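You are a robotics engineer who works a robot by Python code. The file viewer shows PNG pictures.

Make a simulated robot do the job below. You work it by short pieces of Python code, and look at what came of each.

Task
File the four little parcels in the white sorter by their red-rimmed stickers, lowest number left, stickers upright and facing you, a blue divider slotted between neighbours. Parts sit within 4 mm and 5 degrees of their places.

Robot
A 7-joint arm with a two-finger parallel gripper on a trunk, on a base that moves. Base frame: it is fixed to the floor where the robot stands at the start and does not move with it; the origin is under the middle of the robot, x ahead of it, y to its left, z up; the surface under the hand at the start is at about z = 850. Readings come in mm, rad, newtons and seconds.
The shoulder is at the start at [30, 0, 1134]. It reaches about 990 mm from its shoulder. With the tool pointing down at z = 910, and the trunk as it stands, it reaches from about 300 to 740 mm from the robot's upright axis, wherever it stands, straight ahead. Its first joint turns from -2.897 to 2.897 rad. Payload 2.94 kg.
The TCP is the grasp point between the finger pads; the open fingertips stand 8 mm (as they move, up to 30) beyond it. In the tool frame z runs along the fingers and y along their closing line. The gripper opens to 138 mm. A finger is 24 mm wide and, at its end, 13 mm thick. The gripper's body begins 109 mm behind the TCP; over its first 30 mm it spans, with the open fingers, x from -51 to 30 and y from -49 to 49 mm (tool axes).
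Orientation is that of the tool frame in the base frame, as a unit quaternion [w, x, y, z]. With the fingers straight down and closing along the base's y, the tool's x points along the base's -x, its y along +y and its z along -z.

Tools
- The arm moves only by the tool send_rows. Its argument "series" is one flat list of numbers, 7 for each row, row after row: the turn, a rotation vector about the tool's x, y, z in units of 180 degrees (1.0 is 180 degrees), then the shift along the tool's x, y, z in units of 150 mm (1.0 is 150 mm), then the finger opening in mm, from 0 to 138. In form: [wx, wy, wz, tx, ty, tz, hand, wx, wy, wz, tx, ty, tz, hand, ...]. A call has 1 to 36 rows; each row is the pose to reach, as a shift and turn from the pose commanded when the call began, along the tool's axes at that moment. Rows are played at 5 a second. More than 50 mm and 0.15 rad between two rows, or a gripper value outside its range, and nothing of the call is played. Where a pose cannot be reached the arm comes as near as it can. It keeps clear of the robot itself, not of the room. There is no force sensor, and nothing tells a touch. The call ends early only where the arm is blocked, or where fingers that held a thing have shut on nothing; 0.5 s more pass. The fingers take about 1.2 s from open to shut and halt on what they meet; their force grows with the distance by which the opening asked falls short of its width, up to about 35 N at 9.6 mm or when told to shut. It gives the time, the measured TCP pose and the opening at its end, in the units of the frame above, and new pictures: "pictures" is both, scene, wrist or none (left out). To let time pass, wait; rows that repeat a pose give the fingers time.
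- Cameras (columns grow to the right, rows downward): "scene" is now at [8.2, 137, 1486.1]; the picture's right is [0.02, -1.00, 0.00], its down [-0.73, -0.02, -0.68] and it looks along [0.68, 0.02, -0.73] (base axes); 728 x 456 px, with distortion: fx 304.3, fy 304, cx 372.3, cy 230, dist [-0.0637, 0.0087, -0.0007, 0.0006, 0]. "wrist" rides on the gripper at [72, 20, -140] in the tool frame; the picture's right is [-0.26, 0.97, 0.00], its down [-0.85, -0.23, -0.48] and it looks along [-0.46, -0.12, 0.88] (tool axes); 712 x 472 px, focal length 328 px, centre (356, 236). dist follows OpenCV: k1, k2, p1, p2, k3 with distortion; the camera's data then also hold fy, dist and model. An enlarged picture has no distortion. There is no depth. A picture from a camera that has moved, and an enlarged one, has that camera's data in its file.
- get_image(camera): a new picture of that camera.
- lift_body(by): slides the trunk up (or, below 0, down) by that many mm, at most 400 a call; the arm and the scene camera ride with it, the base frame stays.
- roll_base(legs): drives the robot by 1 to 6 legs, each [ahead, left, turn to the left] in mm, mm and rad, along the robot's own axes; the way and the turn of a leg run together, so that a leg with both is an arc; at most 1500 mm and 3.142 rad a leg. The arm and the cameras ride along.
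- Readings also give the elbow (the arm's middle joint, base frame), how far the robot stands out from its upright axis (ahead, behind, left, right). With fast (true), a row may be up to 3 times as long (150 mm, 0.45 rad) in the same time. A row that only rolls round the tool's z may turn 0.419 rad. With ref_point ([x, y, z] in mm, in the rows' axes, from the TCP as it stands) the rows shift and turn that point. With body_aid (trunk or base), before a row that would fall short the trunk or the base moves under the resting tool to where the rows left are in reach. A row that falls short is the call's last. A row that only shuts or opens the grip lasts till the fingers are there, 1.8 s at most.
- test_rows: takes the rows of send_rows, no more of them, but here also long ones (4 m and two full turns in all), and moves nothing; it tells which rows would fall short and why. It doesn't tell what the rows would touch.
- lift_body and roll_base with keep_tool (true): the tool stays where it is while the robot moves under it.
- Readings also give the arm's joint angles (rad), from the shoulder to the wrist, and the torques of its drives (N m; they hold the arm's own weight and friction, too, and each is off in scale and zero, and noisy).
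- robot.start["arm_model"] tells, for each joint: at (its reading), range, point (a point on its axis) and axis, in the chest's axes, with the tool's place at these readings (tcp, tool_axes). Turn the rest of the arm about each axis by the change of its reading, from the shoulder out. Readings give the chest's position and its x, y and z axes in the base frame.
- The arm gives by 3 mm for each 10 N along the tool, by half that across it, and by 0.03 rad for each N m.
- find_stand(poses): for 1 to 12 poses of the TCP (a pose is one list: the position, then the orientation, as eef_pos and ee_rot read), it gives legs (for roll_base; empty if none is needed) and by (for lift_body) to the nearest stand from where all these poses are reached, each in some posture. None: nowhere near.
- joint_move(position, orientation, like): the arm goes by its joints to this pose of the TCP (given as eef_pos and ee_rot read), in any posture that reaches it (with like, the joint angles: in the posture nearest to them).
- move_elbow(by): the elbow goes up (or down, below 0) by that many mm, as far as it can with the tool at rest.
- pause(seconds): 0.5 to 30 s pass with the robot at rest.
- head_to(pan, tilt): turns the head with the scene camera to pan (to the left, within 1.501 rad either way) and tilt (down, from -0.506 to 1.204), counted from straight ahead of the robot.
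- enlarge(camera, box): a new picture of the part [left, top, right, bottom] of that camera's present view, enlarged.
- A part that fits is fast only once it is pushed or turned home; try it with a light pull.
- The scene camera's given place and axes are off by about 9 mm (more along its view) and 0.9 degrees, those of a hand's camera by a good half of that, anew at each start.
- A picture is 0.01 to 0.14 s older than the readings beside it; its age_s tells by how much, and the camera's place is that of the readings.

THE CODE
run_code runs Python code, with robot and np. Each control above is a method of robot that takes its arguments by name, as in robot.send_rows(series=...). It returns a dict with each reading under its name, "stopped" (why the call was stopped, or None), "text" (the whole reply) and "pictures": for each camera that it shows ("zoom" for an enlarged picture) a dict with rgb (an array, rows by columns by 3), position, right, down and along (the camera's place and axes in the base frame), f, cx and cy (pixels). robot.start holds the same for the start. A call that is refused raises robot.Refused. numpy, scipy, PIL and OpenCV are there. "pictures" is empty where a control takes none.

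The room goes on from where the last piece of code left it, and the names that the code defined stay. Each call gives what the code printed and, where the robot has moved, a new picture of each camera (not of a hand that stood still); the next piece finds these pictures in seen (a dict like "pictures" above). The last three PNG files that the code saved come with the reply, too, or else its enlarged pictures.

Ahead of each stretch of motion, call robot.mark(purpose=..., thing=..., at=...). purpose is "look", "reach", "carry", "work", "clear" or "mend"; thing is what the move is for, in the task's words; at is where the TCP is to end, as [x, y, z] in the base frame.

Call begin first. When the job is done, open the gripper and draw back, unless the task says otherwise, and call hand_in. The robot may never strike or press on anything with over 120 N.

Request:
begin()

```text
The code runs in /workdir/runs/start0.
t: 0.0
eef_pos: [430.7, 29.5, 1183.1]
ee_rot: [0.0, 0.001, 1.0, -0.001]
opening: 137.8
joint angles: [0.182, 0.054, 0.267, 1.721, -0.014, 1.368, 0.089]
joint torques: [-0.05, -10.75, 1.26, -7.98, 0.04, -0.02, -0.12]
elbow: [82.2, -1.8, 1491.8]
trunk travel left (down, up): [-355.0, 99.0]
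robot x, y, heading: [-0.6, -0.2, 0.0]
stands out: [482.0, 283.0, 283.0, 283.0]
chest position: [-0.4, -0.9, 1134.4]
chest axes: [[1.0, 0.0, 0.0], [0.0, 1.0, 0.0], [0.0, 0.0, 1.0]]
head pan, tilt: [0.024, 0.824]
at 0 s; pictures: scene, wrist
```

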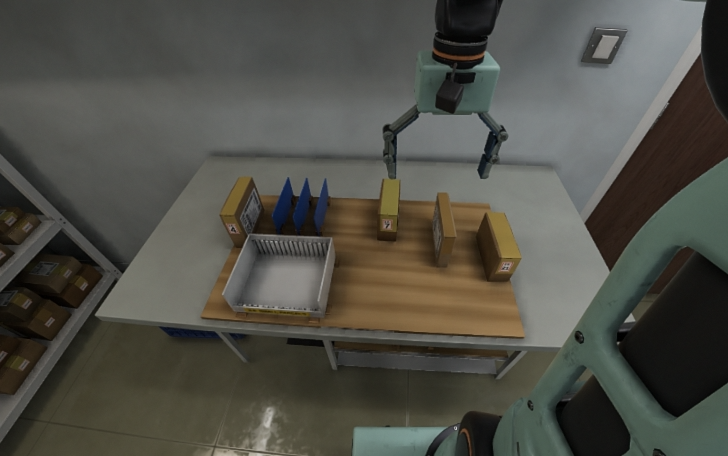

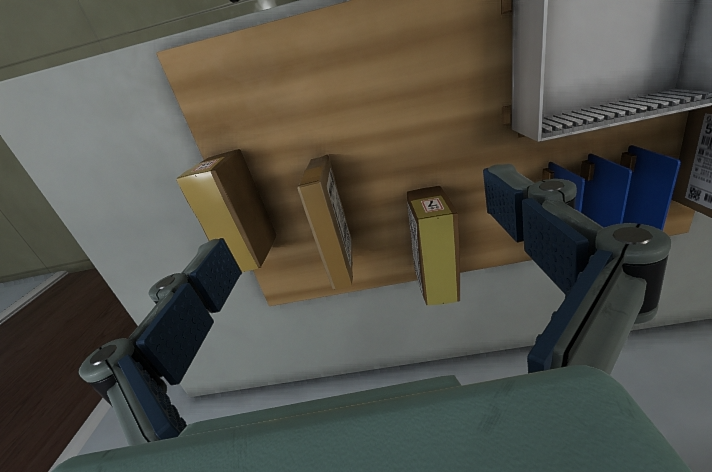

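```python
from PIL import Image
import cv2, json
print(robot.start.keys())
print({k:v for k,v in robot.start.items() if k not in('pictures','text')})
for c,p in robot.start['pictures'].items():
    print(c,{k:v for k,v in p.items() if k!='rgb'})
def sv(p,n):
    Image.fromarray(np.asarray(p['rgb']).astype(np.uint8)).save(n)
Z={}
for n,b in dict(a=[205,165,355,325],b=[355,165,535,295]).items():
    r=robot.enlarge(camera='scene',box=b)
    p=r['pictures']['zoom'];Z[n]=p
    print({k:v for k,v in p.items() if k!='rgb'},p['rgb'].shape)
    sv(p,n+'.png')
```

```text
dict_keys(['stopped', 'text', 't', 'eef_pos', 'ee_rot', 'opening', 'joint angles', 'joint torques', 'elbow', 'trunk travel left (down, up)', 'robot x, y, heading', 'stands out', 'chest position', 'chest axes', 'head pan, tilt', 'pictures', 'arm_model'])
{'stopped': None, 't': 0.0, 'eef_pos': [430.7, 29.5, 1183.1], 'ee_rot': [0.0, 0.001, 1.0, -0.001], 'opening': 137.8, 'joint angles': [0.182, 0.054, 0.267, 1.721, -0.014, 1.368, 0.089], 'joint torques': [-0.05, -10.75, 1.26, -7.98, 0.04, -0.02, -0.12], 'elbow': [82.2, -1.8, 1491.8], 'trunk travel left (down, up)': [-355.0, 99.0], 'robot x, y, heading': [-0.6, -0.2, 0.0], 'stands out': [482.0, 283.0, 283.0, 283.0], 'chest position': [-0.4, -0.9, 1134.4], 'chest axes': [[1.0, 0.0, 0.0], [0.0, 1.0, 0.0], [0.0, 0.0, 1.0]], 'head pan, tilt': [0.024, 0.824], 'arm_model': {'at': [0.18134, 0.05376, 0.26721, 1.72142, -0.01449, 1.36834, 0.08831], 'range': [[-2.86234, 2.86234], [-1.46608, 2.05949], [-2.56563, 2.56563], [0.03491, 2.56563], [-2.86234, 2.86234], [-2.00713, 2.00713], [-3.00197, 3.00197]], 'point': [[30.0, 0.0, -140.0], [30.0, 0.0, 0.0], [35.7, -1.0, 107.8], [83.1, -0.5, 357.7], [199.2, 9.3, 368.7], [431.5, 29.8, 320.8], [431.5, 29.8, 250.8]], 'axis': [[0.0, 0.0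, -1.0], [0.1804, 0.9836, 0.0], [0.0528, -0.0097, 0.9986], [-0.0854, 0.9962, 0.0142], [0.9757, 0.0865, -0.2011], [-0.0883, 0.9961, 0.0], [0.0, 0.0, -1.0]], 'slides': [False, False, False, False, False, False, False], 'tcp': [431.5, 29.8, 48.8], 'tool_axes': [[-1.0, -0.0001, 0.0], [-0.0001, 1.0, 0.0], [0.0, 0.0, -1.0]]}}
scene {'position': array([   8.2,  137. , 1486.1]), 'right': array([ 0.0237, -0.9997,  0.    ]), 'down': array([-0.7333, -0.0174, -0.6796]), 'along': array([ 0.6794,  0.0161, -0.7335]), 'f': 304.3, 'cx': 372.3, 'cy': 230.0, 'fy': 304.0, 'dist': array([-0.0637,  0.0087, -0.0007,  0.0006,  0.    ]), 'model': 'radial', 'age_s': 0.072}
wrist {'position': array([ 356.9,   47.3, 1324.7]), 'right': array([2.614e-01, 9.652e-01, 5.000e-04]), 'down': array([ 0.8477, -0.2298,  0.478 ]), 'along': array([ 0.4615, -0.1246, -0.8784]), 'f': 328.1, 'cx': 356.0, 'cy': 236.0, 'age_s': 0.093}
{'position': array([   8.2,  137. , 1486.1]), 'right': array([ 0.0237, -0.9997,  0.    ]), 'down': array([-0.7333, -0.0174, -0.6796]), 'along': array([ 0.6794,  0.0161, -0.7335]), 'f': 840.2, 'cx': 625.1, 'cy': 183.3, 'age_s': 0.072} (453, 728, 3)
{'position': array([   8.2,  137. , 1486.1]), 'right': array([ 0.0237, -0.9997,  0.    ]), 'down': array([-0.7333, -0.0174, -0.6796]), 'along': array([ 0.6794,  0.0161, -0.7335]), 'f': 1038.3, 'cx': 110.2, 'cy': 226.3, 'age_s': 0.072} (453, 728, 3)
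at 0 s; pictures: a.png, b.png
```

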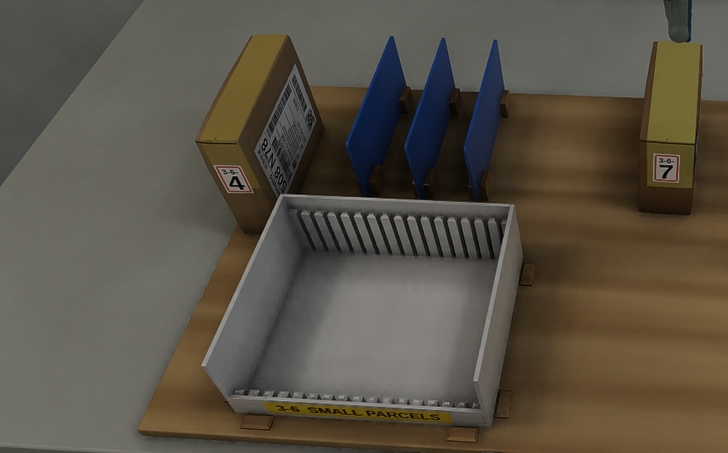

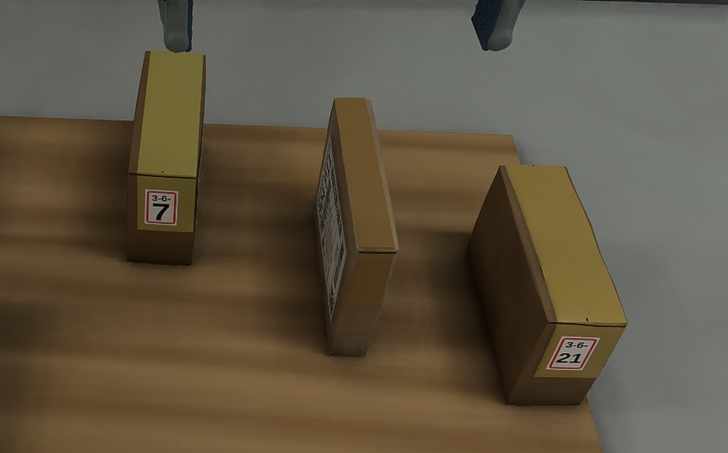

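```python
def zoom(n,cam,b,save=True):
    r=robot.enlarge(camera=cam,box=b)
    p=r['pictures']['zoom'];Z[n]=p
    if save: sv(p,n+'.png')
    return p
zoom('sorter','scene',[218,228,348,322])
zoom('div','scene',[245,170,355,240])
zoom('wsort','wrist',[490,0,712,160])
for n in('sorter','div','wsort'): print({k:v for k,v in Z[n].items() if k!='rgb'},Z[n]['rgb'].shape)
```

```text
{'position': array([   8.2,  137. , 1486.1]), 'right': array([ 0.0237, -0.9997,  0.    ]), 'down': array([-0.7333, -0.0174, -0.6796]), 'along': array([ 0.6794,  0.0161, -0.7335]), 'f': 1431.3, 'cx': 792.9, 'cy': 9.4, 'age_s': 0.072} (453, 728, 3)
{'position': array([   8.2,  137. , 1486.1]), 'right': array([ 0.0237, -0.9997,  0.    ]), 'down': array([-0.7333, -0.0174, -0.6796]), 'along': array([ 0.6794,  0.0161, -0.7335]), 'f': 1942.3, 'cx': 831.1, 'cy': 388.2, 'age_s': 0.072} (453, 728, 3)
{'position': array([ 356.9,   47.3, 1324.7]), 'right': array([2.614e-01, 9.652e-01, 5.000e-04]), 'down': array([ 0.8477, -0.2298,  0.478 ]), 'along': array([ 0.4615, -0.1246, -0.8784]), 'f': 967.9, 'cx': -338.2, 'cy': 696.2, 'age_s': 0.093} (472, 712, 3)
at 0 s; pictures: sorter.png, div.png, wsort.png
```

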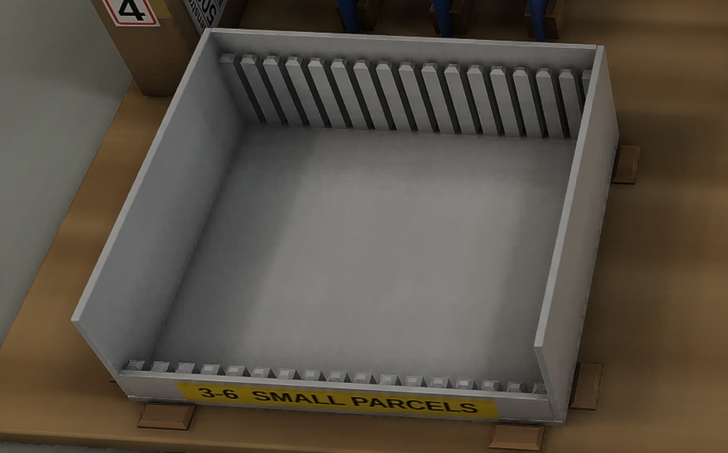

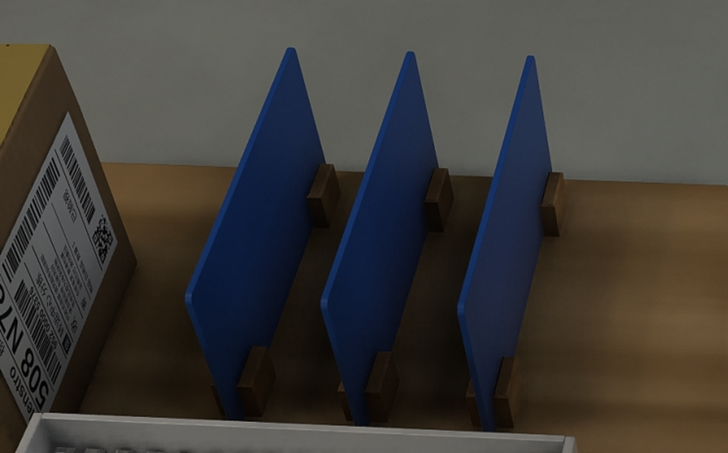

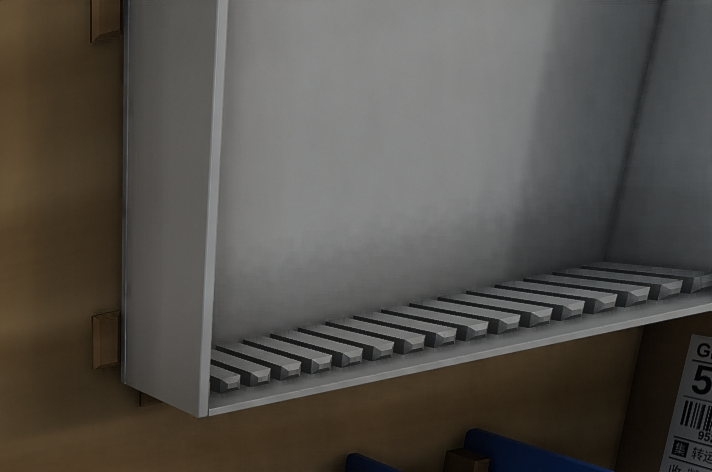

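```python
def ray(p,u,v):
    if 'dist' in p:
        K=np.array([[p['f'],0,p['cx']],[0,p['fy'],p['cy']],[0,0,1]])
        x,y=cv2.undistortPoints(np.array([[[u,v]]],float),K,np.array(p['dist']))[0,0]
    else:
        x=(u-p['cx'])/p['f'];y=(v-p['cy'])/p['f']
    d=np.array(p['right'])*x+np.array(p['down'])*y+np.array(p['along'])
    return np.array(p['position'],float),d/np.linalg.norm(d)
def onz(p,u,v,z):
    o,d=ray(p,u,v);return o+d*(z-o[2])/d[2]
def tri(*obs):
    A=np.zeros((3,3));b=np.zeros(3);R=[]
    for p,u,v in obs:
        o,d=ray(p,u,v);M=np.eye(3)-np.outer(d,d);A+=M;b+=M@o;R.append((o,M))
    X=np.linalg.solve(A,b)
    return X.round(1),[round(float(np.linalg.norm(M@(X-o))),1) for o,M in R]
def proj(p,X):
    d=np.array(X,float)-p['position']
    z=d@p['along'];return np.array([p['cx']+p['f']*(d@p['right'])/z,p['cy']+p['f']*(d@p['down'])/z]).T
np.set_printoptions(suppress=True,precision=2,linewidth=160)
zoom('w21','wrist',[150,140,380,295])
zoom('w7','wrist',[340,175,540,310])
zoom('wdiv','wrist',[520,95,712,245])
print(tri((Z['sorter'],604,46),(Z['wsort'],200,416)))
print(tri((Z['sorter'],619,139),(Z['wsort'],123,382)))
```

```text
(array([505.9, 245.6, 913.3]), [4.6, 4.6])
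(array([506.5, 245.6, 833.5]), [3.5, 3.5])
at 0 s; pictures: w21.png, w7.png, wdiv.png
```

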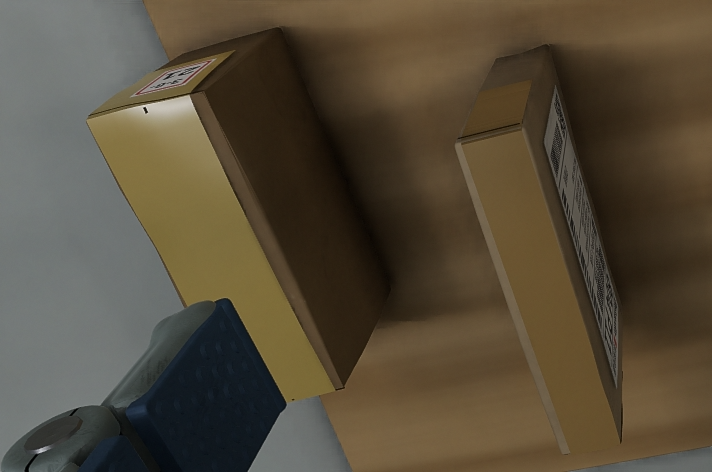

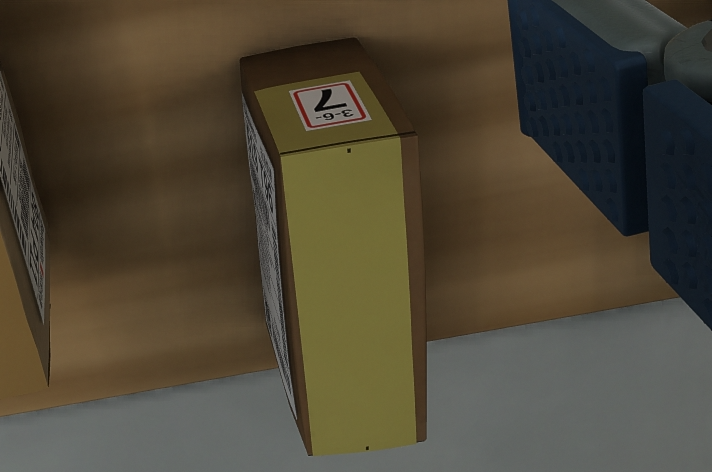

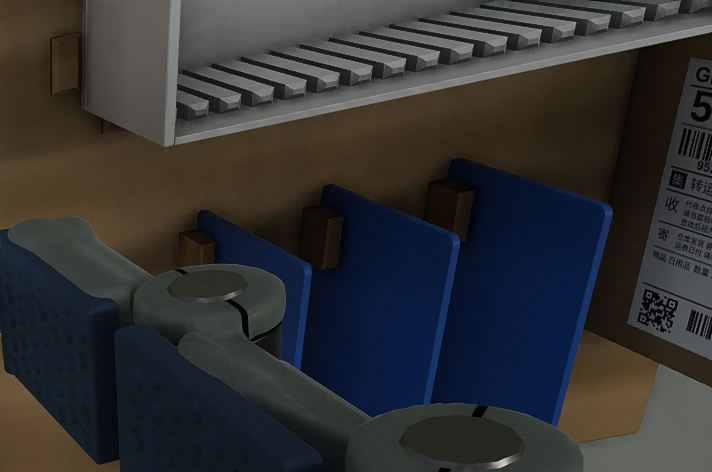

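```python
S0=robot.start['pictures']['scene'];W0=robot.start['pictures']['wrist']
Z['S0']=S0;Z['W0']=W0
OB={
'21tnl':[('b',548,322),('w21',205,91)],
'21tnr':[('b',627,324),('w21',87,120)],
'21tfl':[('b',499,166),('w21',343,388)],
'21bnl':[('b',507,404),('w21',281,27)],
'21bfl':[('b',467,255),('w21',391,285)],
'xtnl':[('b',356,249),('w21',524,126)],
'xtnr':[('b',398,250),('w21',456,143)],
'xtfl':[('b',333,98),('w21',622,443)],
'xtfr':[('b',371,99),('w21',563,454)],
'xbnl':[('b',330,354),('w21',549,44)],
'xbnr':[('b',365,355),('w21',497,58)],
'7tnl':[('b',129,174),('w7',416,134)],
'7tnr':[('b',197,177),('w7',279,154)],
'7tfl':[('b',145,51),('w7',426,441)],
'7tfr':[('b',206,54),('w7',309,456)],
'7bnl':[('b',127,262),('w7',357,38)],
'7bnr':[('b',191,265),('w7',241,58)],
'Stfr':[('sorter',604,46),('wsort',200,416)],
'Sbfr':[('sorter',619,139),('wsort',123,382)],
'd1tn':[('div',189,297),('wdiv',609,205)],
'd2tn':[('div',324,301),('wdiv',456,236)],
'd3tn':[('div',460,306),('wdiv',308,264)],
'Bfr':[('b',512,135),('W0',269,306)],
'Bnr':[('S0',525,337),('W0',158,53)],
}
for k,o in OB.items(): print(k,*tri(*[(Z[n],u,v) for n,u,v in o]))
```

```text
21tnl [ 424.8 -137.6  953.7] [2.1, 2.1]
21tnr [ 422.9 -186.2  955.5] [1.5, 1.5]
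21tfl [ 557.5 -133.8  965.6] [2.6, 2.6]
21bnl [ 423.7 -137.3  859.5] [2.1, 2.1]
21bfl [ 562.3 -137.5  862. ] [2.2, 2.2]
xtnl [463.4 -17.9 976.8] [4.4, 4.4]
xtnr [462.3 -44.2 978.2] [3.7, 3.7]
xtfl [603.3 -18.9 987. ] [5.1, 5.1]
xtfr [598.7 -44.3 991. ] [3.9, 3.9]
xbnl [464.6 -18.6 858. ] [3.7, 3.7]
xbnr [464.2 -44.2 858.5] [3.6, 3.6]
7tnl [563.6 131.7 940.6] [5.1, 5.1]
7tnr [553.2  81.2 949.6] [5.3, 5.3]
7tfl [713.3 119.5 938.6] [6.1, 6.1]
7tfr [696.3  69.  950.7] [5.9, 5.9]
7bnl [561.  132.1 843.6] [4.9, 4.9]
7bnr [553.3  80.4 851.1] [4.8, 4.8]
Stfr [505.9 245.6 913.3] [4.6, 4.6]
Sbfr [506.5 245.6 833.5] [3.5, 3.5]
d1tn [576.2 415.2 916.8] [4.2, 4.2]
d2tn [573.7 357.5 917.7] [4.9, 4.9]
d3tn [569.6 299.3 919.9] [5.5, 5.5]
Bfr [ 680.6 -194.   885.3] [1.5, 1.5]
Bnr [ 286.7 -192.4  848.3] [1.0, 1.0]
at 0 s; pictures: none, as the robot has not moved
```

```python
import time
def mosaic(name,cam,box,k=5):
    Wd,Hd=(728,456) if cam=='scene' else (712,472)
    tw,th=Wd/k,Hd/k
    nx=max(1,int(np.ceil((box[2]-box[0]-tw)/(tw*0.92)))+1);ny=max(1,int(np.ceil((box[3]-box[1]-th)/(th*0.92)))+1)
    T=[]
    for x in np.linspace(box[0],box[2]-tw,nx):
        for y in np.linspace(box[1],box[3]-th,ny):
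            x=max(0,x);y=max(0,y)
            T.append(robot.enlarge(camera=cam,box=[int(x),int(y),int(x+tw),int(y+th)])['pictures']['zoom'])
    F=(304.3 if cam=='scene' else 328.1)*k
    x0=min(-t['cx']/t['f'] for t in T);x1=max((t['rgb'].shape[1]-t['cx'])/t['f'] for t in T)
    y0=min(-t['cy']/t['f'] for t in T);y1=max((t['rgb'].shape[0]-t['cy'])/t['f'] for t in T)
    w=int((x1-x0)*F);h=int((y1-y0)*F);cx=-x0*F;cy=-y0*F
    acc=np.zeros((h,w,3),np.float32);wt=np.zeros((h,w),np.float32)
    for t in T:
        s=F/t['f'];A=np.array([[s,0,cx-s*t['cx']],[0,s,cy-s*t['cy']]])
        hh,ww=t['rgb'].shape[:2]
        m=np.minimum.outer(np.minimum(np.arange(hh),np.arange(hh)[::-1]),np.minimum(np.arange(ww),np.arange(ww)[::-1])).clip(0,20).astype(np.float32)
        m=cv2.warpAffine(m,A,(w,h));acc+=cv2.warpAffine(np.asarray(t['rgb'],np.float32),A,(w,h),flags=cv2.INTER_CUBIC,borderMode=cv2.BORDER_REPLICATE)*m[...,None];wt+=m
    p={k_:T[0][k_] for k_ in('position','right','down','along')}
    p.update(f=F,cx=cx,cy=cy,rgb=(acc/np.maximum(wt,1e-6)[...,None]).clip(0,255).astype(np.uint8),cam=cam)
    Z[name]=p;return p
t=time.time()
p=mosaic('MS0','scene',[190,160,540,345]);print(time.time()-t,p['rgb'].shape);sv(p,'MS0.png')
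p=mosaic('MW0','wrist',[140,0,712,320],k=4);print(time.time()-t,p['rgb'].shape);sv(p,'MW0.png')
print(onz(S0,245,362,0),onz(S0,335,369,0),onz(S0,498,378,0),onz(S0,97,316,845),onz(S0,120,275,0),onz(S0,0,440,0))
```

```text
12.151005744934082 (954, 1819, 3)
27.10166025161743 (1280, 2288, 3)
[499.78 764.05   0.  ] [484.03 324.8    0.  ] [ 454.98 -439.36    0.  ] [306.27 800.55 845.  ] [ 972.56 1699.4     0.  ] [ 100.16 1757.08    0.  ]
at 0 s; pictures: MS0.png
```

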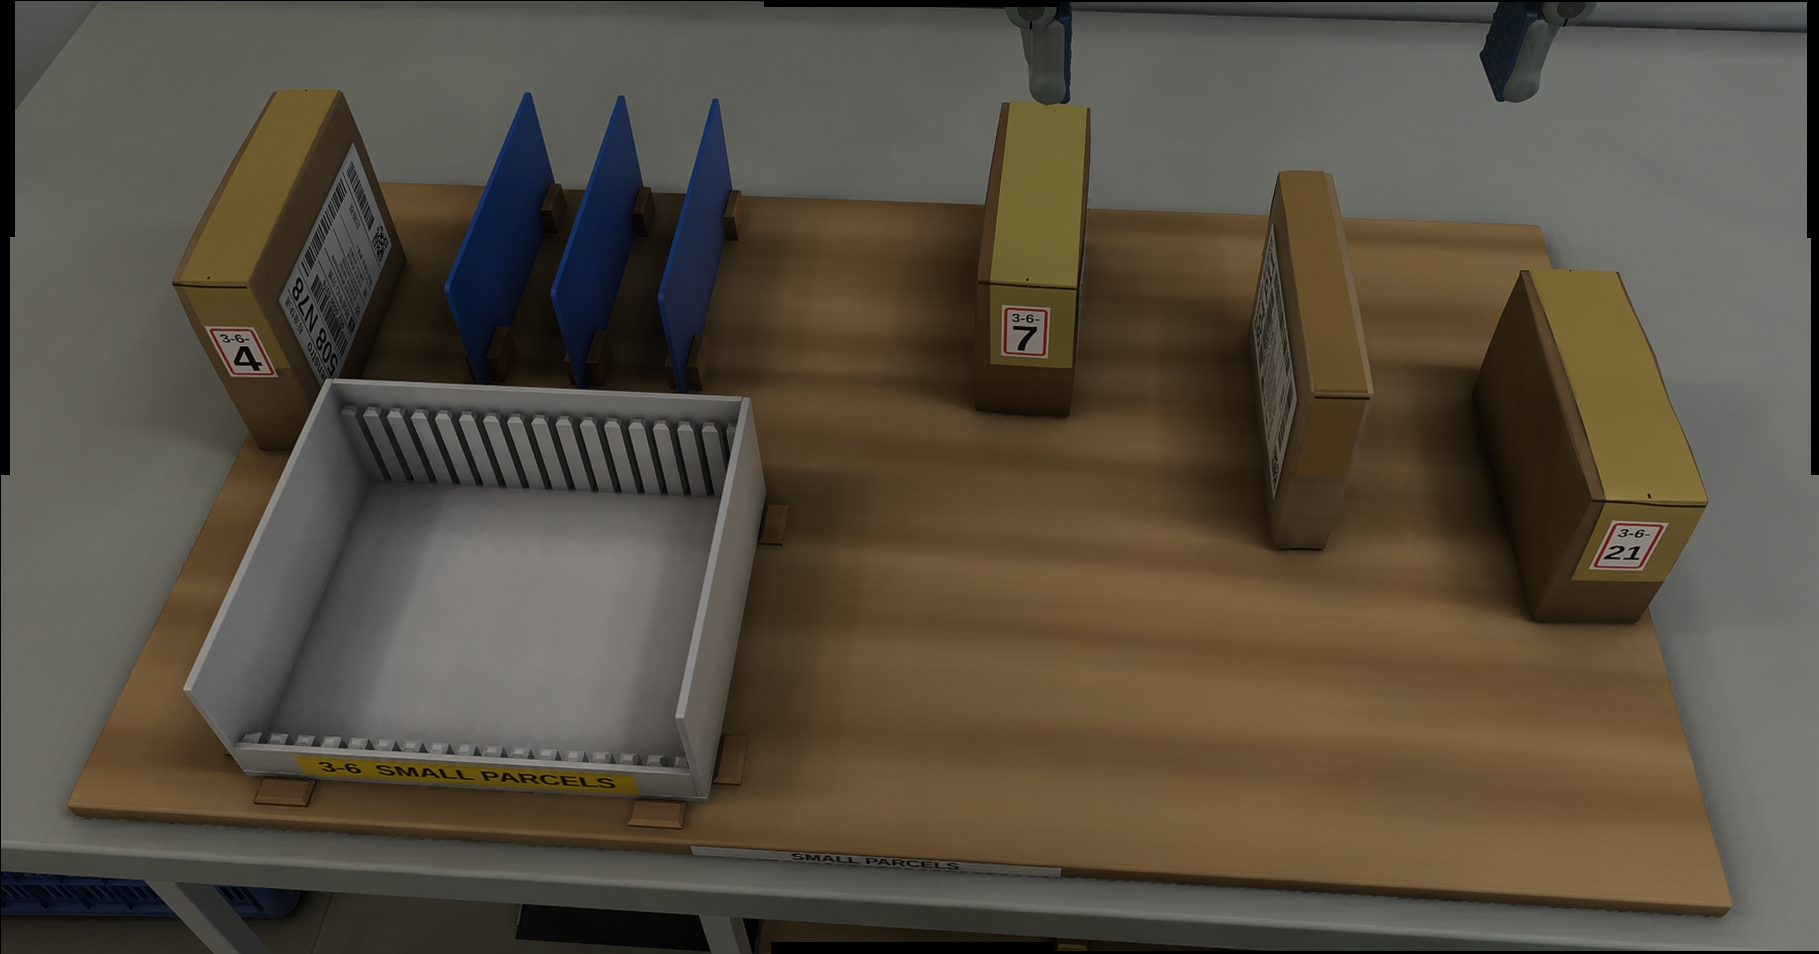

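View /workdir/runs/start0/MW0.png

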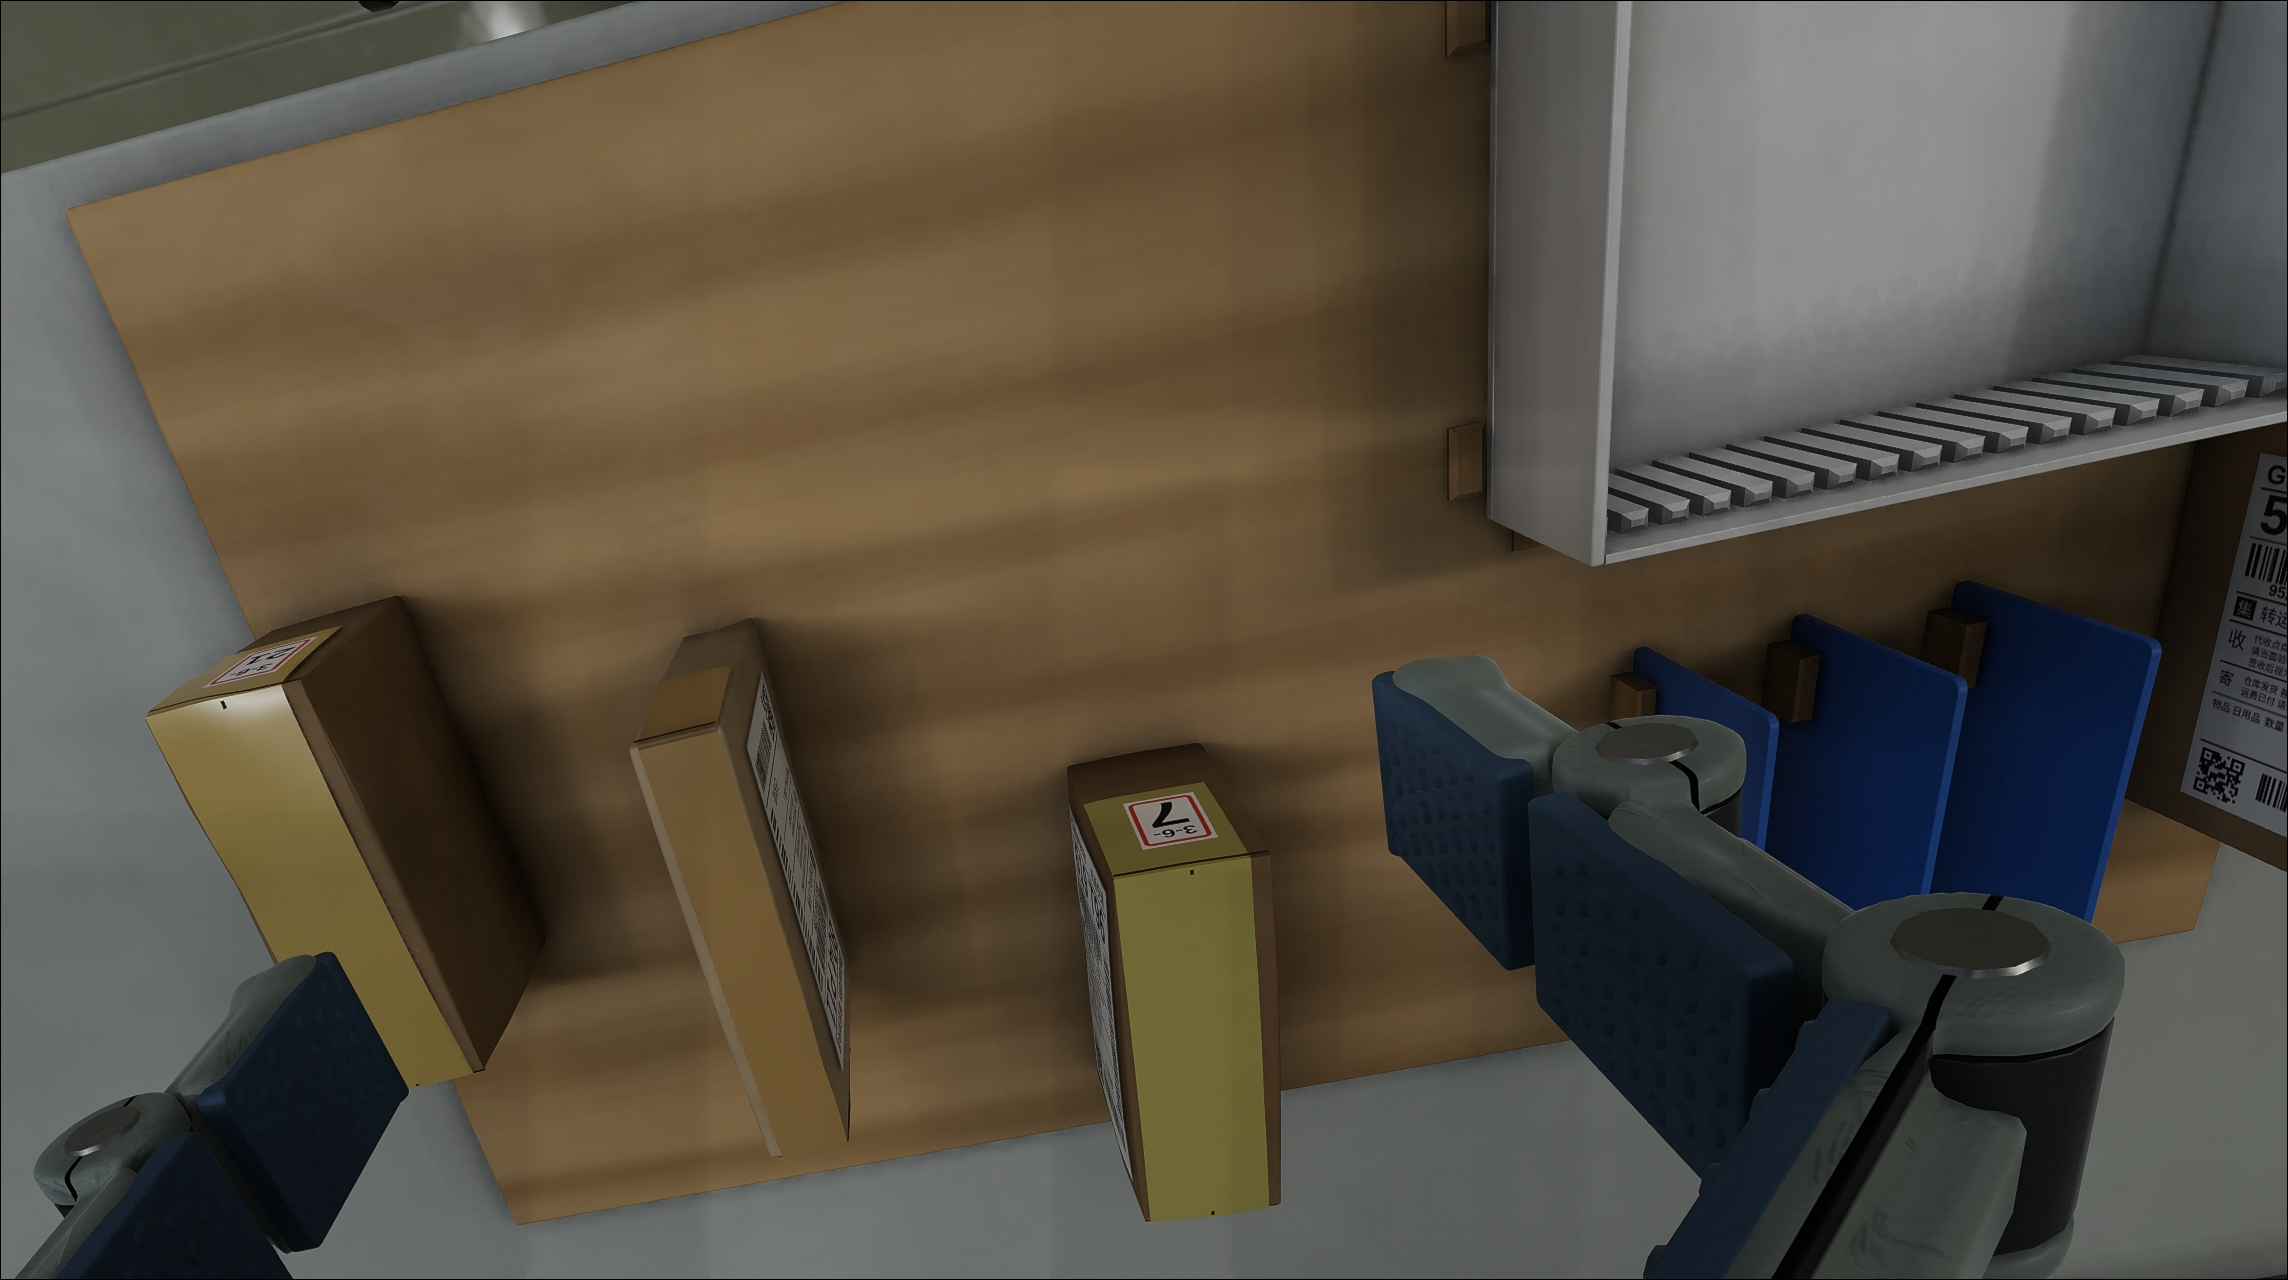

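```python
p=mosaic('MG0','scene',[370,40,520,190]);print(p['rgb'].shape);sv(p,'MG0.png')
print(proj(p,[430.7,29.5,1183.1]),proj(p,[430.7,29.5+69,1175.1]),proj(p,[430.7,29.5-69,1175.1]))
def crop(name,box,out,s=2,gam=0.7,pts=None,lines=None,grid=True):
    p=Z[name] if isinstance(name,str) else name
    x0,y0,x1,y1=[int(v) for v in box]
    A=np.array([[s,0,-s*x0],[0,s,-s*y0]],float)
    im=cv2.warpAffine(np.asarray(p['rgb']).astype(np.uint8),A,(int((x1-x0)*s),int((y1-y0)*s)),flags=cv2.INTER_CUBIC)
    im=(255*(im/255.)**gam).astype(np.uint8)
    f=lambda q:(int(round((q[0]-x0)*s*8)),int(round((q[1]-y0)*s*8)))
    for q in (pts if pts is not None else []): cv2.circle(im,f(q),20,(255,0,0),1,cv2.LINE_AA,3)
    for a,b in (lines or []): cv2.line(im,f(a),f(b),(0,255,0),1,cv2.LINE_AA,3)
    Image.fromarray(im).save(out)
crop('MW0',[0,500,1400,1280],'c1.png',s=1)
crop('MW0',[1300,0,2288,1000],'c2.png',s=1)
```

```text
(786, 806, 3)
[379.48 681.01] [170.73 697.69] [581.06 703.57]
at 0 s; pictures: MG0.png, c1.png, c2.png
```

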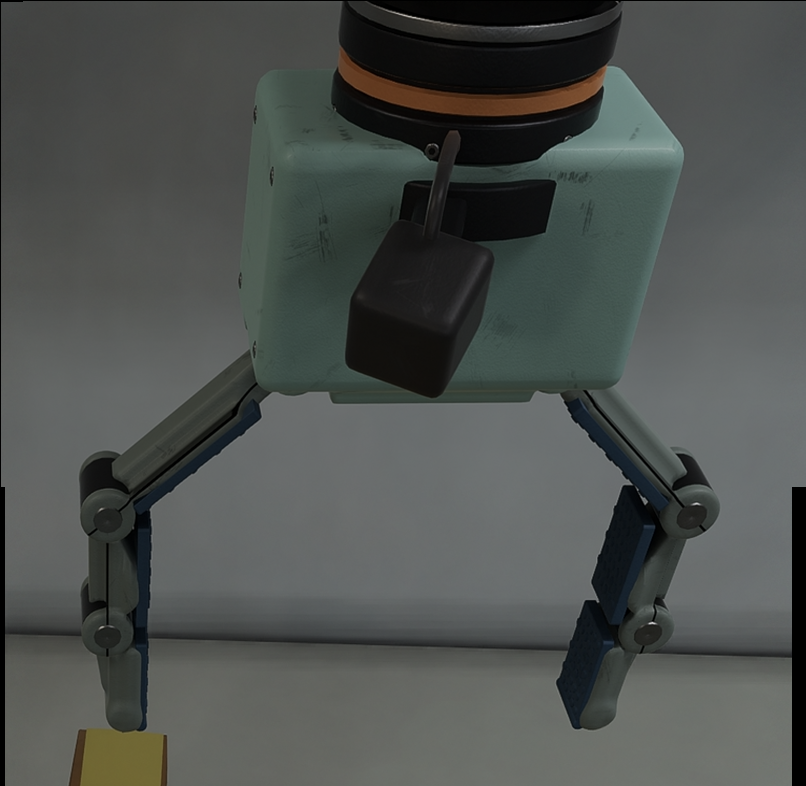

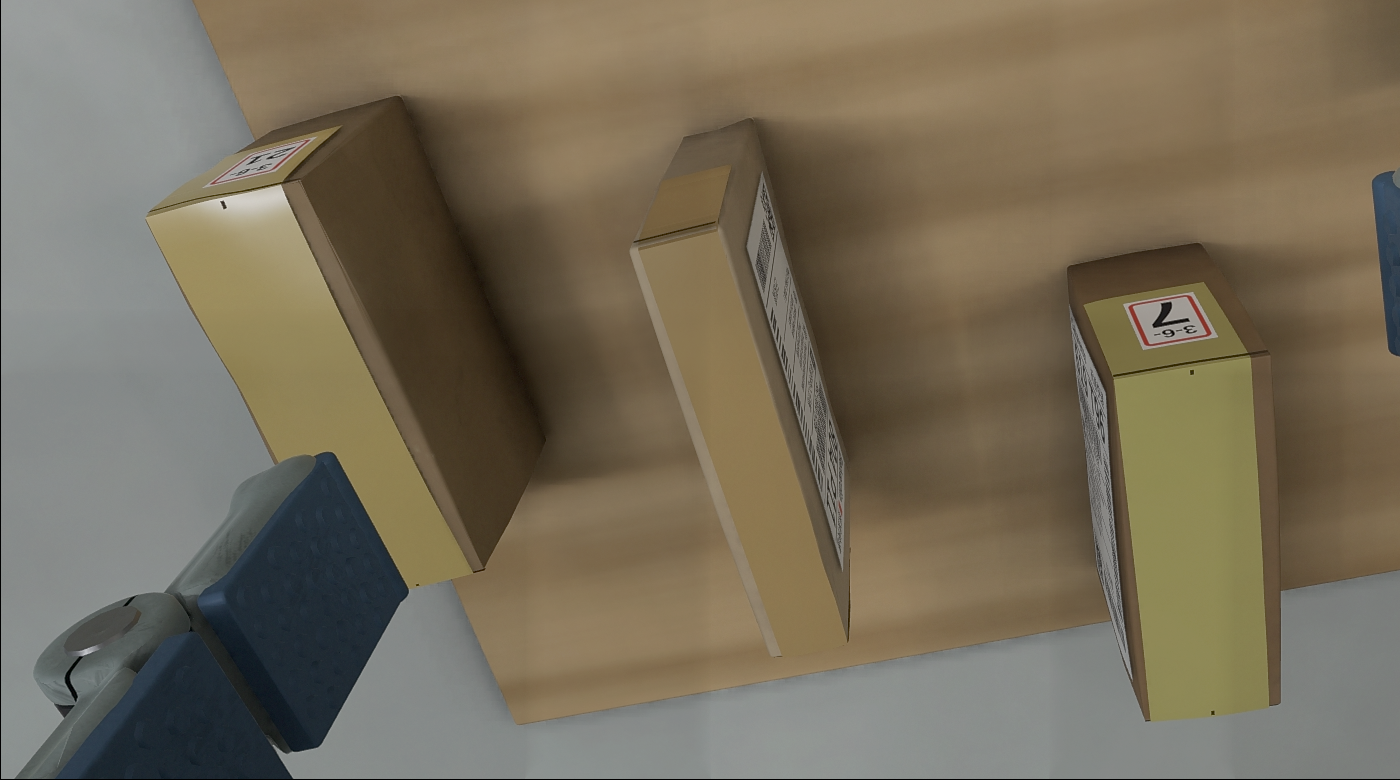

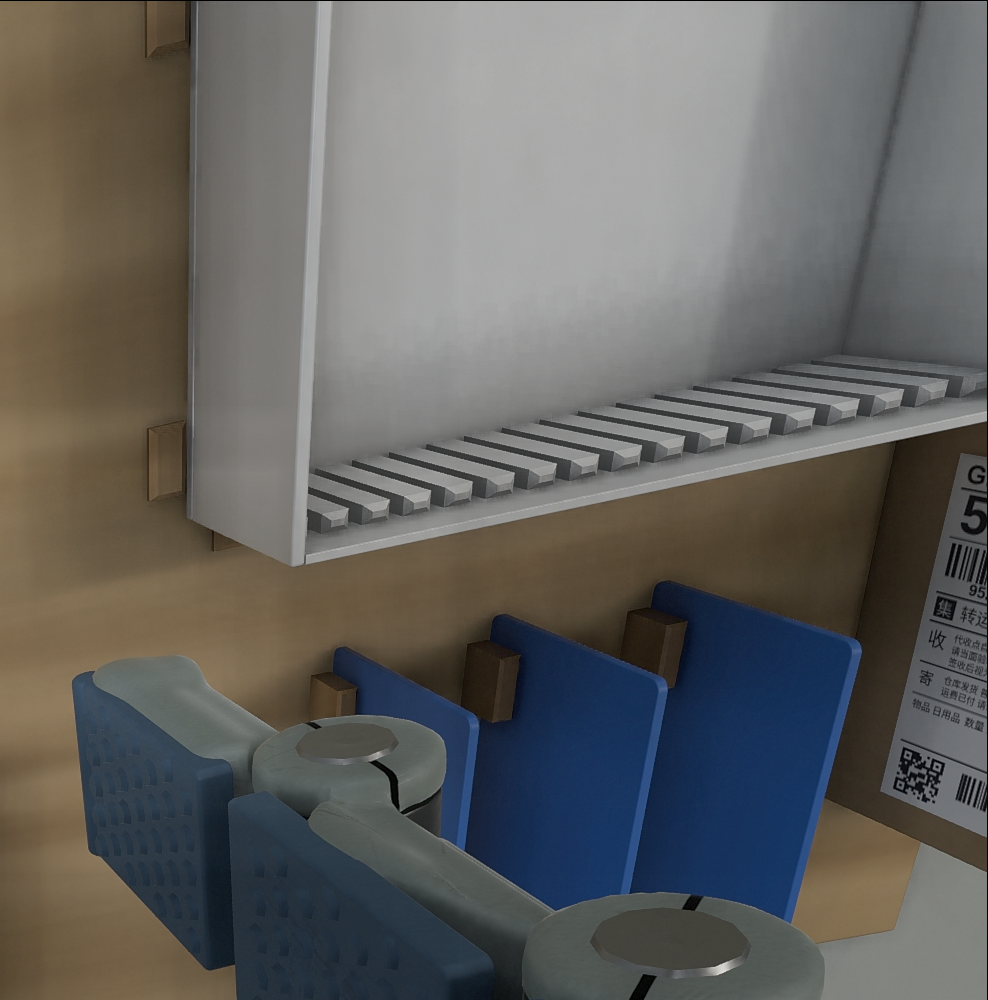

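```python
from scipy.spatial.transform import Rotation as Rot
from scipy.optimize import least_squares
def qR(q): return Rot.from_quat([q[1],q[2],q[3],q[0]]).as_matrix()
def camR(p):
    M=np.array([p['right'],p['down'],p['along']],float).T
    U,_,Vt=np.linalg.svd(M);return U@Vt
# nominal wrist camera in tool
Rt0=qR(robot.start['ee_rot']);Pt0=np.array(robot.start['eef_pos'])
Rcw=Rt0.T@camR(W0);Pcw=Rt0.T@(W0['position']-Pt0);print(Pcw,Rcw)
TOOL={n:(Pt0,Rt0) for n in('MS0','MW0','MG0')}
CAL={'scene':np.zeros(6),'wrist':np.zeros(6)}
def cal(p,c=None):
    if isinstance(p,str): p=Z[p]
    cam=p.get('cam')
    c=CAL[cam] if c is None else c
    R=camR(p);R2=R@Rot.from_rotvec(c[3:]).as_matrix()
    q=dict(p);q.update(position=p['position']+R@c[:3],right=R2[:,0],down=R2[:,1],along=R2[:,2]);return q
FREE={
'7dn':[('MS0',1027,279.5),('MW0',1192,872)],
'21dn':[('MS0',1649,496),('MW0',223,705)],
'21df':[('MS0',1570,270),('MW0',417,1085)],
'7sTL':[('MS0',1002,305),('MW0',1217,837)],'7sTR':[('MS0',1050,307),('MW0',1142,850)],
'7sBL':[('MS0',1001,357),('MW0',1194,792)],'7sBR':[('MS0',1048,359),('MW0',1123,804)],
'21sTL':[('MS0',1612,520),('MW0',274,672)],'21sTR':[('MS0',1668,522),('MW0',204,687)],
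'21sBL':[('MS0',1589,569),('MW0',318,636)],'21sBR':[('MS0',1644,571),('MW0',250,652)],
'21tnl':[('MS0',1592,499),('MW0',301,681)],'21tnr':[('MS0',1707,502),('MW0',146,717)],'21tfl':[('MS0',1521,270),('MW0',485,1070)],
'xtnl':[('MS0',1314,392),('MW0',719,727)],'xtnr':[('MS0',1373,394),('MW0',630,749)],'xtfl':[('MS0',1279,171),('MW0',848,1142)],'xtfr':[('MS0',1333,173),('MW0',773,1157)],
'7tnl':[('MS0',978,282),('MW0',1270,854)],'7tnr':[('MS0',1081,287),('MW0',1112,878)],'7tfl':[('MS0',1002,102),('MW0',1280,1204)],'7tfr':[('MS0',1091,107),('MW0',1146,1221)],
'd1tn':[('MS0',448,287),('MW0',2157,644)],'d2tn':[('MS0',554,292),('MW0',1963,681)],'d3tn':[('MS0',661,297),('MW0',1774,717)],
}
# model points: (function of params) , observations
PAR=dict(zb=850,bx0=287,bx1=700,by0=-195,by1=510,byaw=0,sx=420,sy=350,syaw=0,sL=165,sW=210,sH=78,px=13,py1=82,pz1=-60,py2=80,pz2=-20,tipx=11.5,tipz=8)
def rz(a): return np.array([[np.cos(a),-np.sin(a),0],[np.sin(a),np.cos(a),0],[0,0,1]])
def Bp(P,i,j): return rz(P['byaw'])@np.array([P['bx%d'%i],P['by%d'%j],P['zb']])
def Sp(P,x,y,z): return np.array([P['sx'],P['sy'],P['zb']])+rz(P['syaw'])@np.array([x,y,z])
def Tp(n,v): return TOOL[n][0]+TOOL[n][1]@np.array(v)
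MOD=[
(lambda P:Bp(P,1,0),[('MS0',1540,226),('MW0',518,1224)],1.5),
(lambda P:Bp(P,0,0),[('MS0',1732,906),('MW0',66,211)],1.5),
(lambda P:Bp(P,0,1),[('MS0',68,805)],1.5),
(lambda P:Bp(P,1,1),[('MW0',2194,929)],1.5),
(lambda P:Sp(P,P['sL']/2,-P['sW']/2,P['sH']),[('MS0',750,398),('MW0',1594,566)],1.5),
(lambda P:Sp(P,P['sL']/2,-P['sW']/2,0),[('MS0',766,495),('MW0',1488,517)],3),
(lambda P:Sp(P,-P['sL']/2,-P['sW']/2,P['sH']),[('MS0',685,717)],1.5),
(lambda P:Sp(P,-P['sL']/2,-P['sW']/2,0),[('MS0',708,802)],3),
(lambda P:Sp(P,-P['sL']/2,P['sW']/2,P['sH']),[('MS0',184,688)],1.5),
(lambda P:Sp(P,P['sL']/2,P['sW']/2,P['sH']),[('MS0',325,379)],1.5),
(lambda P:Tp('MG0',[P['px'],P['py1'],P['pz1']]),[('MG0',107,520),('MW0',1970,940)],2),
(lambda P:Tp('MG0',[P['px'],-P['py1'],P['pz1']]),[('MG0',692,516)],2),
(lambda P:Tp('MG0',[P['px'],P['py2'],P['pz2']]),[('MG0',107,638),('MW0',1647,742)],2),
(lambda P:Tp('MG0',[P['px'],-P['py2'],P['pz2']]),[('MG0',648,635),('MW0',101,1131)],2),
(lambda P:Tp('MG0',[P['tipx'],69.2,P['tipz']]),[('MG0',146,729),('MW0',1372,678)],4),
(lambda P:Tp('MG0',[-P['tipx'],69.2,P['tipz']]),[('MW0',1390,853)],4),
(lambda P:Tp('MG0',[P['tipx'],-69.2,P['tipz']]),[('MG0',573,727),('MW0',332,953)],4),
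(lambda P:Tp('MG0',[-P['tipx'],-69.2,P['tipz']]),[('MG0',556,683),('MW0',409,1095)],4),
]
PRI=dict(tipz=(8,1.0),zb=(850,8))
PT={}
def BA(verbose=True):
    ks=list(PAR);fs=list(FREE)
    x0=np.concatenate([CAL['scene'],CAL['wrist'],[PAR[k] for k in ks]]+[tri(*[(cal(n),u,v) for n,u,v in FREE[k]])[0] for k in fs])
    names={o[0] for k in fs for o in FREE[k]}|{o[0] for m in MOD for o in m[1]}
    def res(x,show=False):
        C={'scene':x[:6],'wrist':x[6:12]};P=dict(zip(ks,x[12:12+len(ks)]));X=x[12+len(ks):].reshape(-1,3)
        V={n:cal(n,C[Z[n]['cam']]) for n in names}
        r=[x[:3]/[5,5,8],x[3:6]/0.011,x[6:9]/[3,3,4.5],x[9:12]/0.006,[(P[k]-m)/s for k,(m,s) in PRI.items()]]
        for k,Xk in zip(fs,X):
            for n,u,v in FREE[k]:
                e=proj(V[n],Xk)-[u,v];r.append(e/1.2)
                if show and np.abs(e).max()>2: print(k,n,e)
        for i,(f,obs,s) in enumerate(MOD):
            for n,u,v in obs:
                e=proj(V[n],f(P))-[u,v];r.append(e/s)
                if show and np.abs(e).max()>2: print('M',i,n,e)
        return np.concatenate(r)
    s=least_squares(res,x0,loss='soft_l1',f_scale=1.5,x_scale='jac');x=s.x
    res(x,verbose)
    sd=np.sqrt(np.diag(np.linalg.pinv(s.jac.T@s.jac)))
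    CAL['scene']=x[:6];CAL['wrist']=x[6:12];PAR.update(zip(ks,x[12:12+len(ks)]));PT.update(zip(fs,x[12+len(ks):].reshape(-1,3)))
    print('scene',x[:3],np.degrees(x[3:6]),sd[:3]);print('wrist',x[6:9],np.degrees(x[9:12]),sd[6:9])
    print({k:(round(float(PAR[k]),4 if 'yaw' in k else 1),round(float(d),3)) for k,d in zip(ks,sd[12:])})
BA()
for k in PT: print(k,PT[k])
```

```text
[  73.84   17.37 -141.64] [[-0.26 -0.85 -0.46]
 [ 0.97 -0.23 -0.12]
 [-0.   -0.48  0.88]]
7tnr MS0 [-2.12 -0.63]
M 17 MG0 [ 0.   -2.24]
scene [ 5.52 -8.11  8.32] [-0.41  0.17  1.12] [1.49 1.64 2.84]
wrist [ 4.53  0.09 -5.45] [-0.08 -0.26  0.7 ] [0.44 0.65 1.08]
{'zb': (856.2, 3.671), 'bx0': (293.9, 0.901), 'bx1': (714.8, 3.074), 'by0': (-169.1, 2.082), 'by1': (552.9, 4.075), 'byaw': (-0.0615, 0.002), 'sx': (421.1, 1.233), 'sy': (348.0, 2.454), 'syaw': (-0.0585, 0.003), 'sL': (171.8, 1.419), 'sW': (209.7, 1.724), 'sH': (75.8, 1.294), 'px': (12.9, 0.604), 'py1': (84.2, 0.641), 'pz1': (-67.4, 1.239), 'py2': (83.3, 0.641), 'pz2': (-27.2, 1.364), 'tipx': (12.1, 0.285), 'tipz': (8.4, 1.008)}
7dn [554.62 103.56 957.99]
21dn [ 423.   -162.39  955.55]
21df [ 562.96 -165.64  955.78]
7sTL [553.31 115.61 941.4 ]
7sTR [550.71  91.49 942.44]
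7sBL [553.15 116.32 903.59]
7sBR [550.31  91.77 904.84]
21sTL [ 420.43 -150.27  941.7 ]
21sTR [ 418.86 -173.3   941.84]
21sBL [ 419.73 -150.33  904.79]
21sBR [ 418.46 -174.49  904.8 ]
21tnl [ 423.23 -138.36  952.93]
21tnr [ 420.15 -186.56  954.96]
21tfl [ 564.94 -142.01  953.65]
xtnl [462.44 -19.37 979.1 ]
xtnr [461.96 -45.65 978.25]
xtfl [609.39 -24.47 980.49]
xtfr [609.6  -51.02 978.89]
7tnl [556.71 128.3  954.78]
7tnr [549.2   78.58 958.71]
7tfl [698.4  113.6  955.04]
7tfr [689.62  64.95 958.46]
d1tn [568.93 398.25 939.53]
d2tn [565.19 343.24 939.43]
d3tn [561.38 288.12 939.41]
at 0 s; pictures: none, as the robot has not moved
```

```python
M=cal('MS0');zb=PAR['zb']
def height(p,bot,top):
    B=onz(p,*bot,zb);o,d=ray(p,*top);t=((B-o)[:2]@d[:2])/(d[:2]@d[:2]);return B,o+t*d
print(height(M,(260,448),(174,282)),height(M,(406,262),(341,91)))
for z in(965,970,975):print([onz(M,*q,z) for q in[(174,282),(248,285),(275,91),(341,91)]])
print('div far',[onz(M,*q,940) for q in[(528,93),(622,96),(715,99)]])
def toS(X): return rz(-PAR['syaw'])@(np.array(X)-[PAR['sx'],PAR['sy'],PAR['zb']])
crop('MS0',[310,365,780,520],'c1.png',s=3)
crop('MS0',[200,690,740,820],'c2.png',s=3)
crop('MW0',[1580,330,2288,580],'c3.png',s=2)
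```

```text
(array([531.33, 512.1 , 856.21]), array([532.47, 510.55, 979.9 ])) (array([674.34, 469.31, 856.21]), array([674.39, 469.2 , 983.34]))
[array([547.58, 521.72, 965.  ]), array([545.36, 484.54, 965.  ]), array([698.55, 518.53, 965.  ]), array([698.29, 481.53, 965.  ])]
[array([542.51, 517.97, 970.  ]), array([540.31, 481.15, 970.  ]), array([692.03, 514.82, 970.  ]), array([691.77, 478.17, 970.  ])]
[array([537.44, 514.23, 975.  ]), array([535.26, 477.76, 975.  ]), array([685.51, 511.1 , 975.  ]), array([685.26, 474.81, 975.  ])]
div far [array([728.23, 388.4 , 940.  ]), array([725.04, 333.16, 940.  ]), array([721.88, 278.85, 940.  ])]
at 0 s; pictures: c1.png, c2.png, c3.png
```

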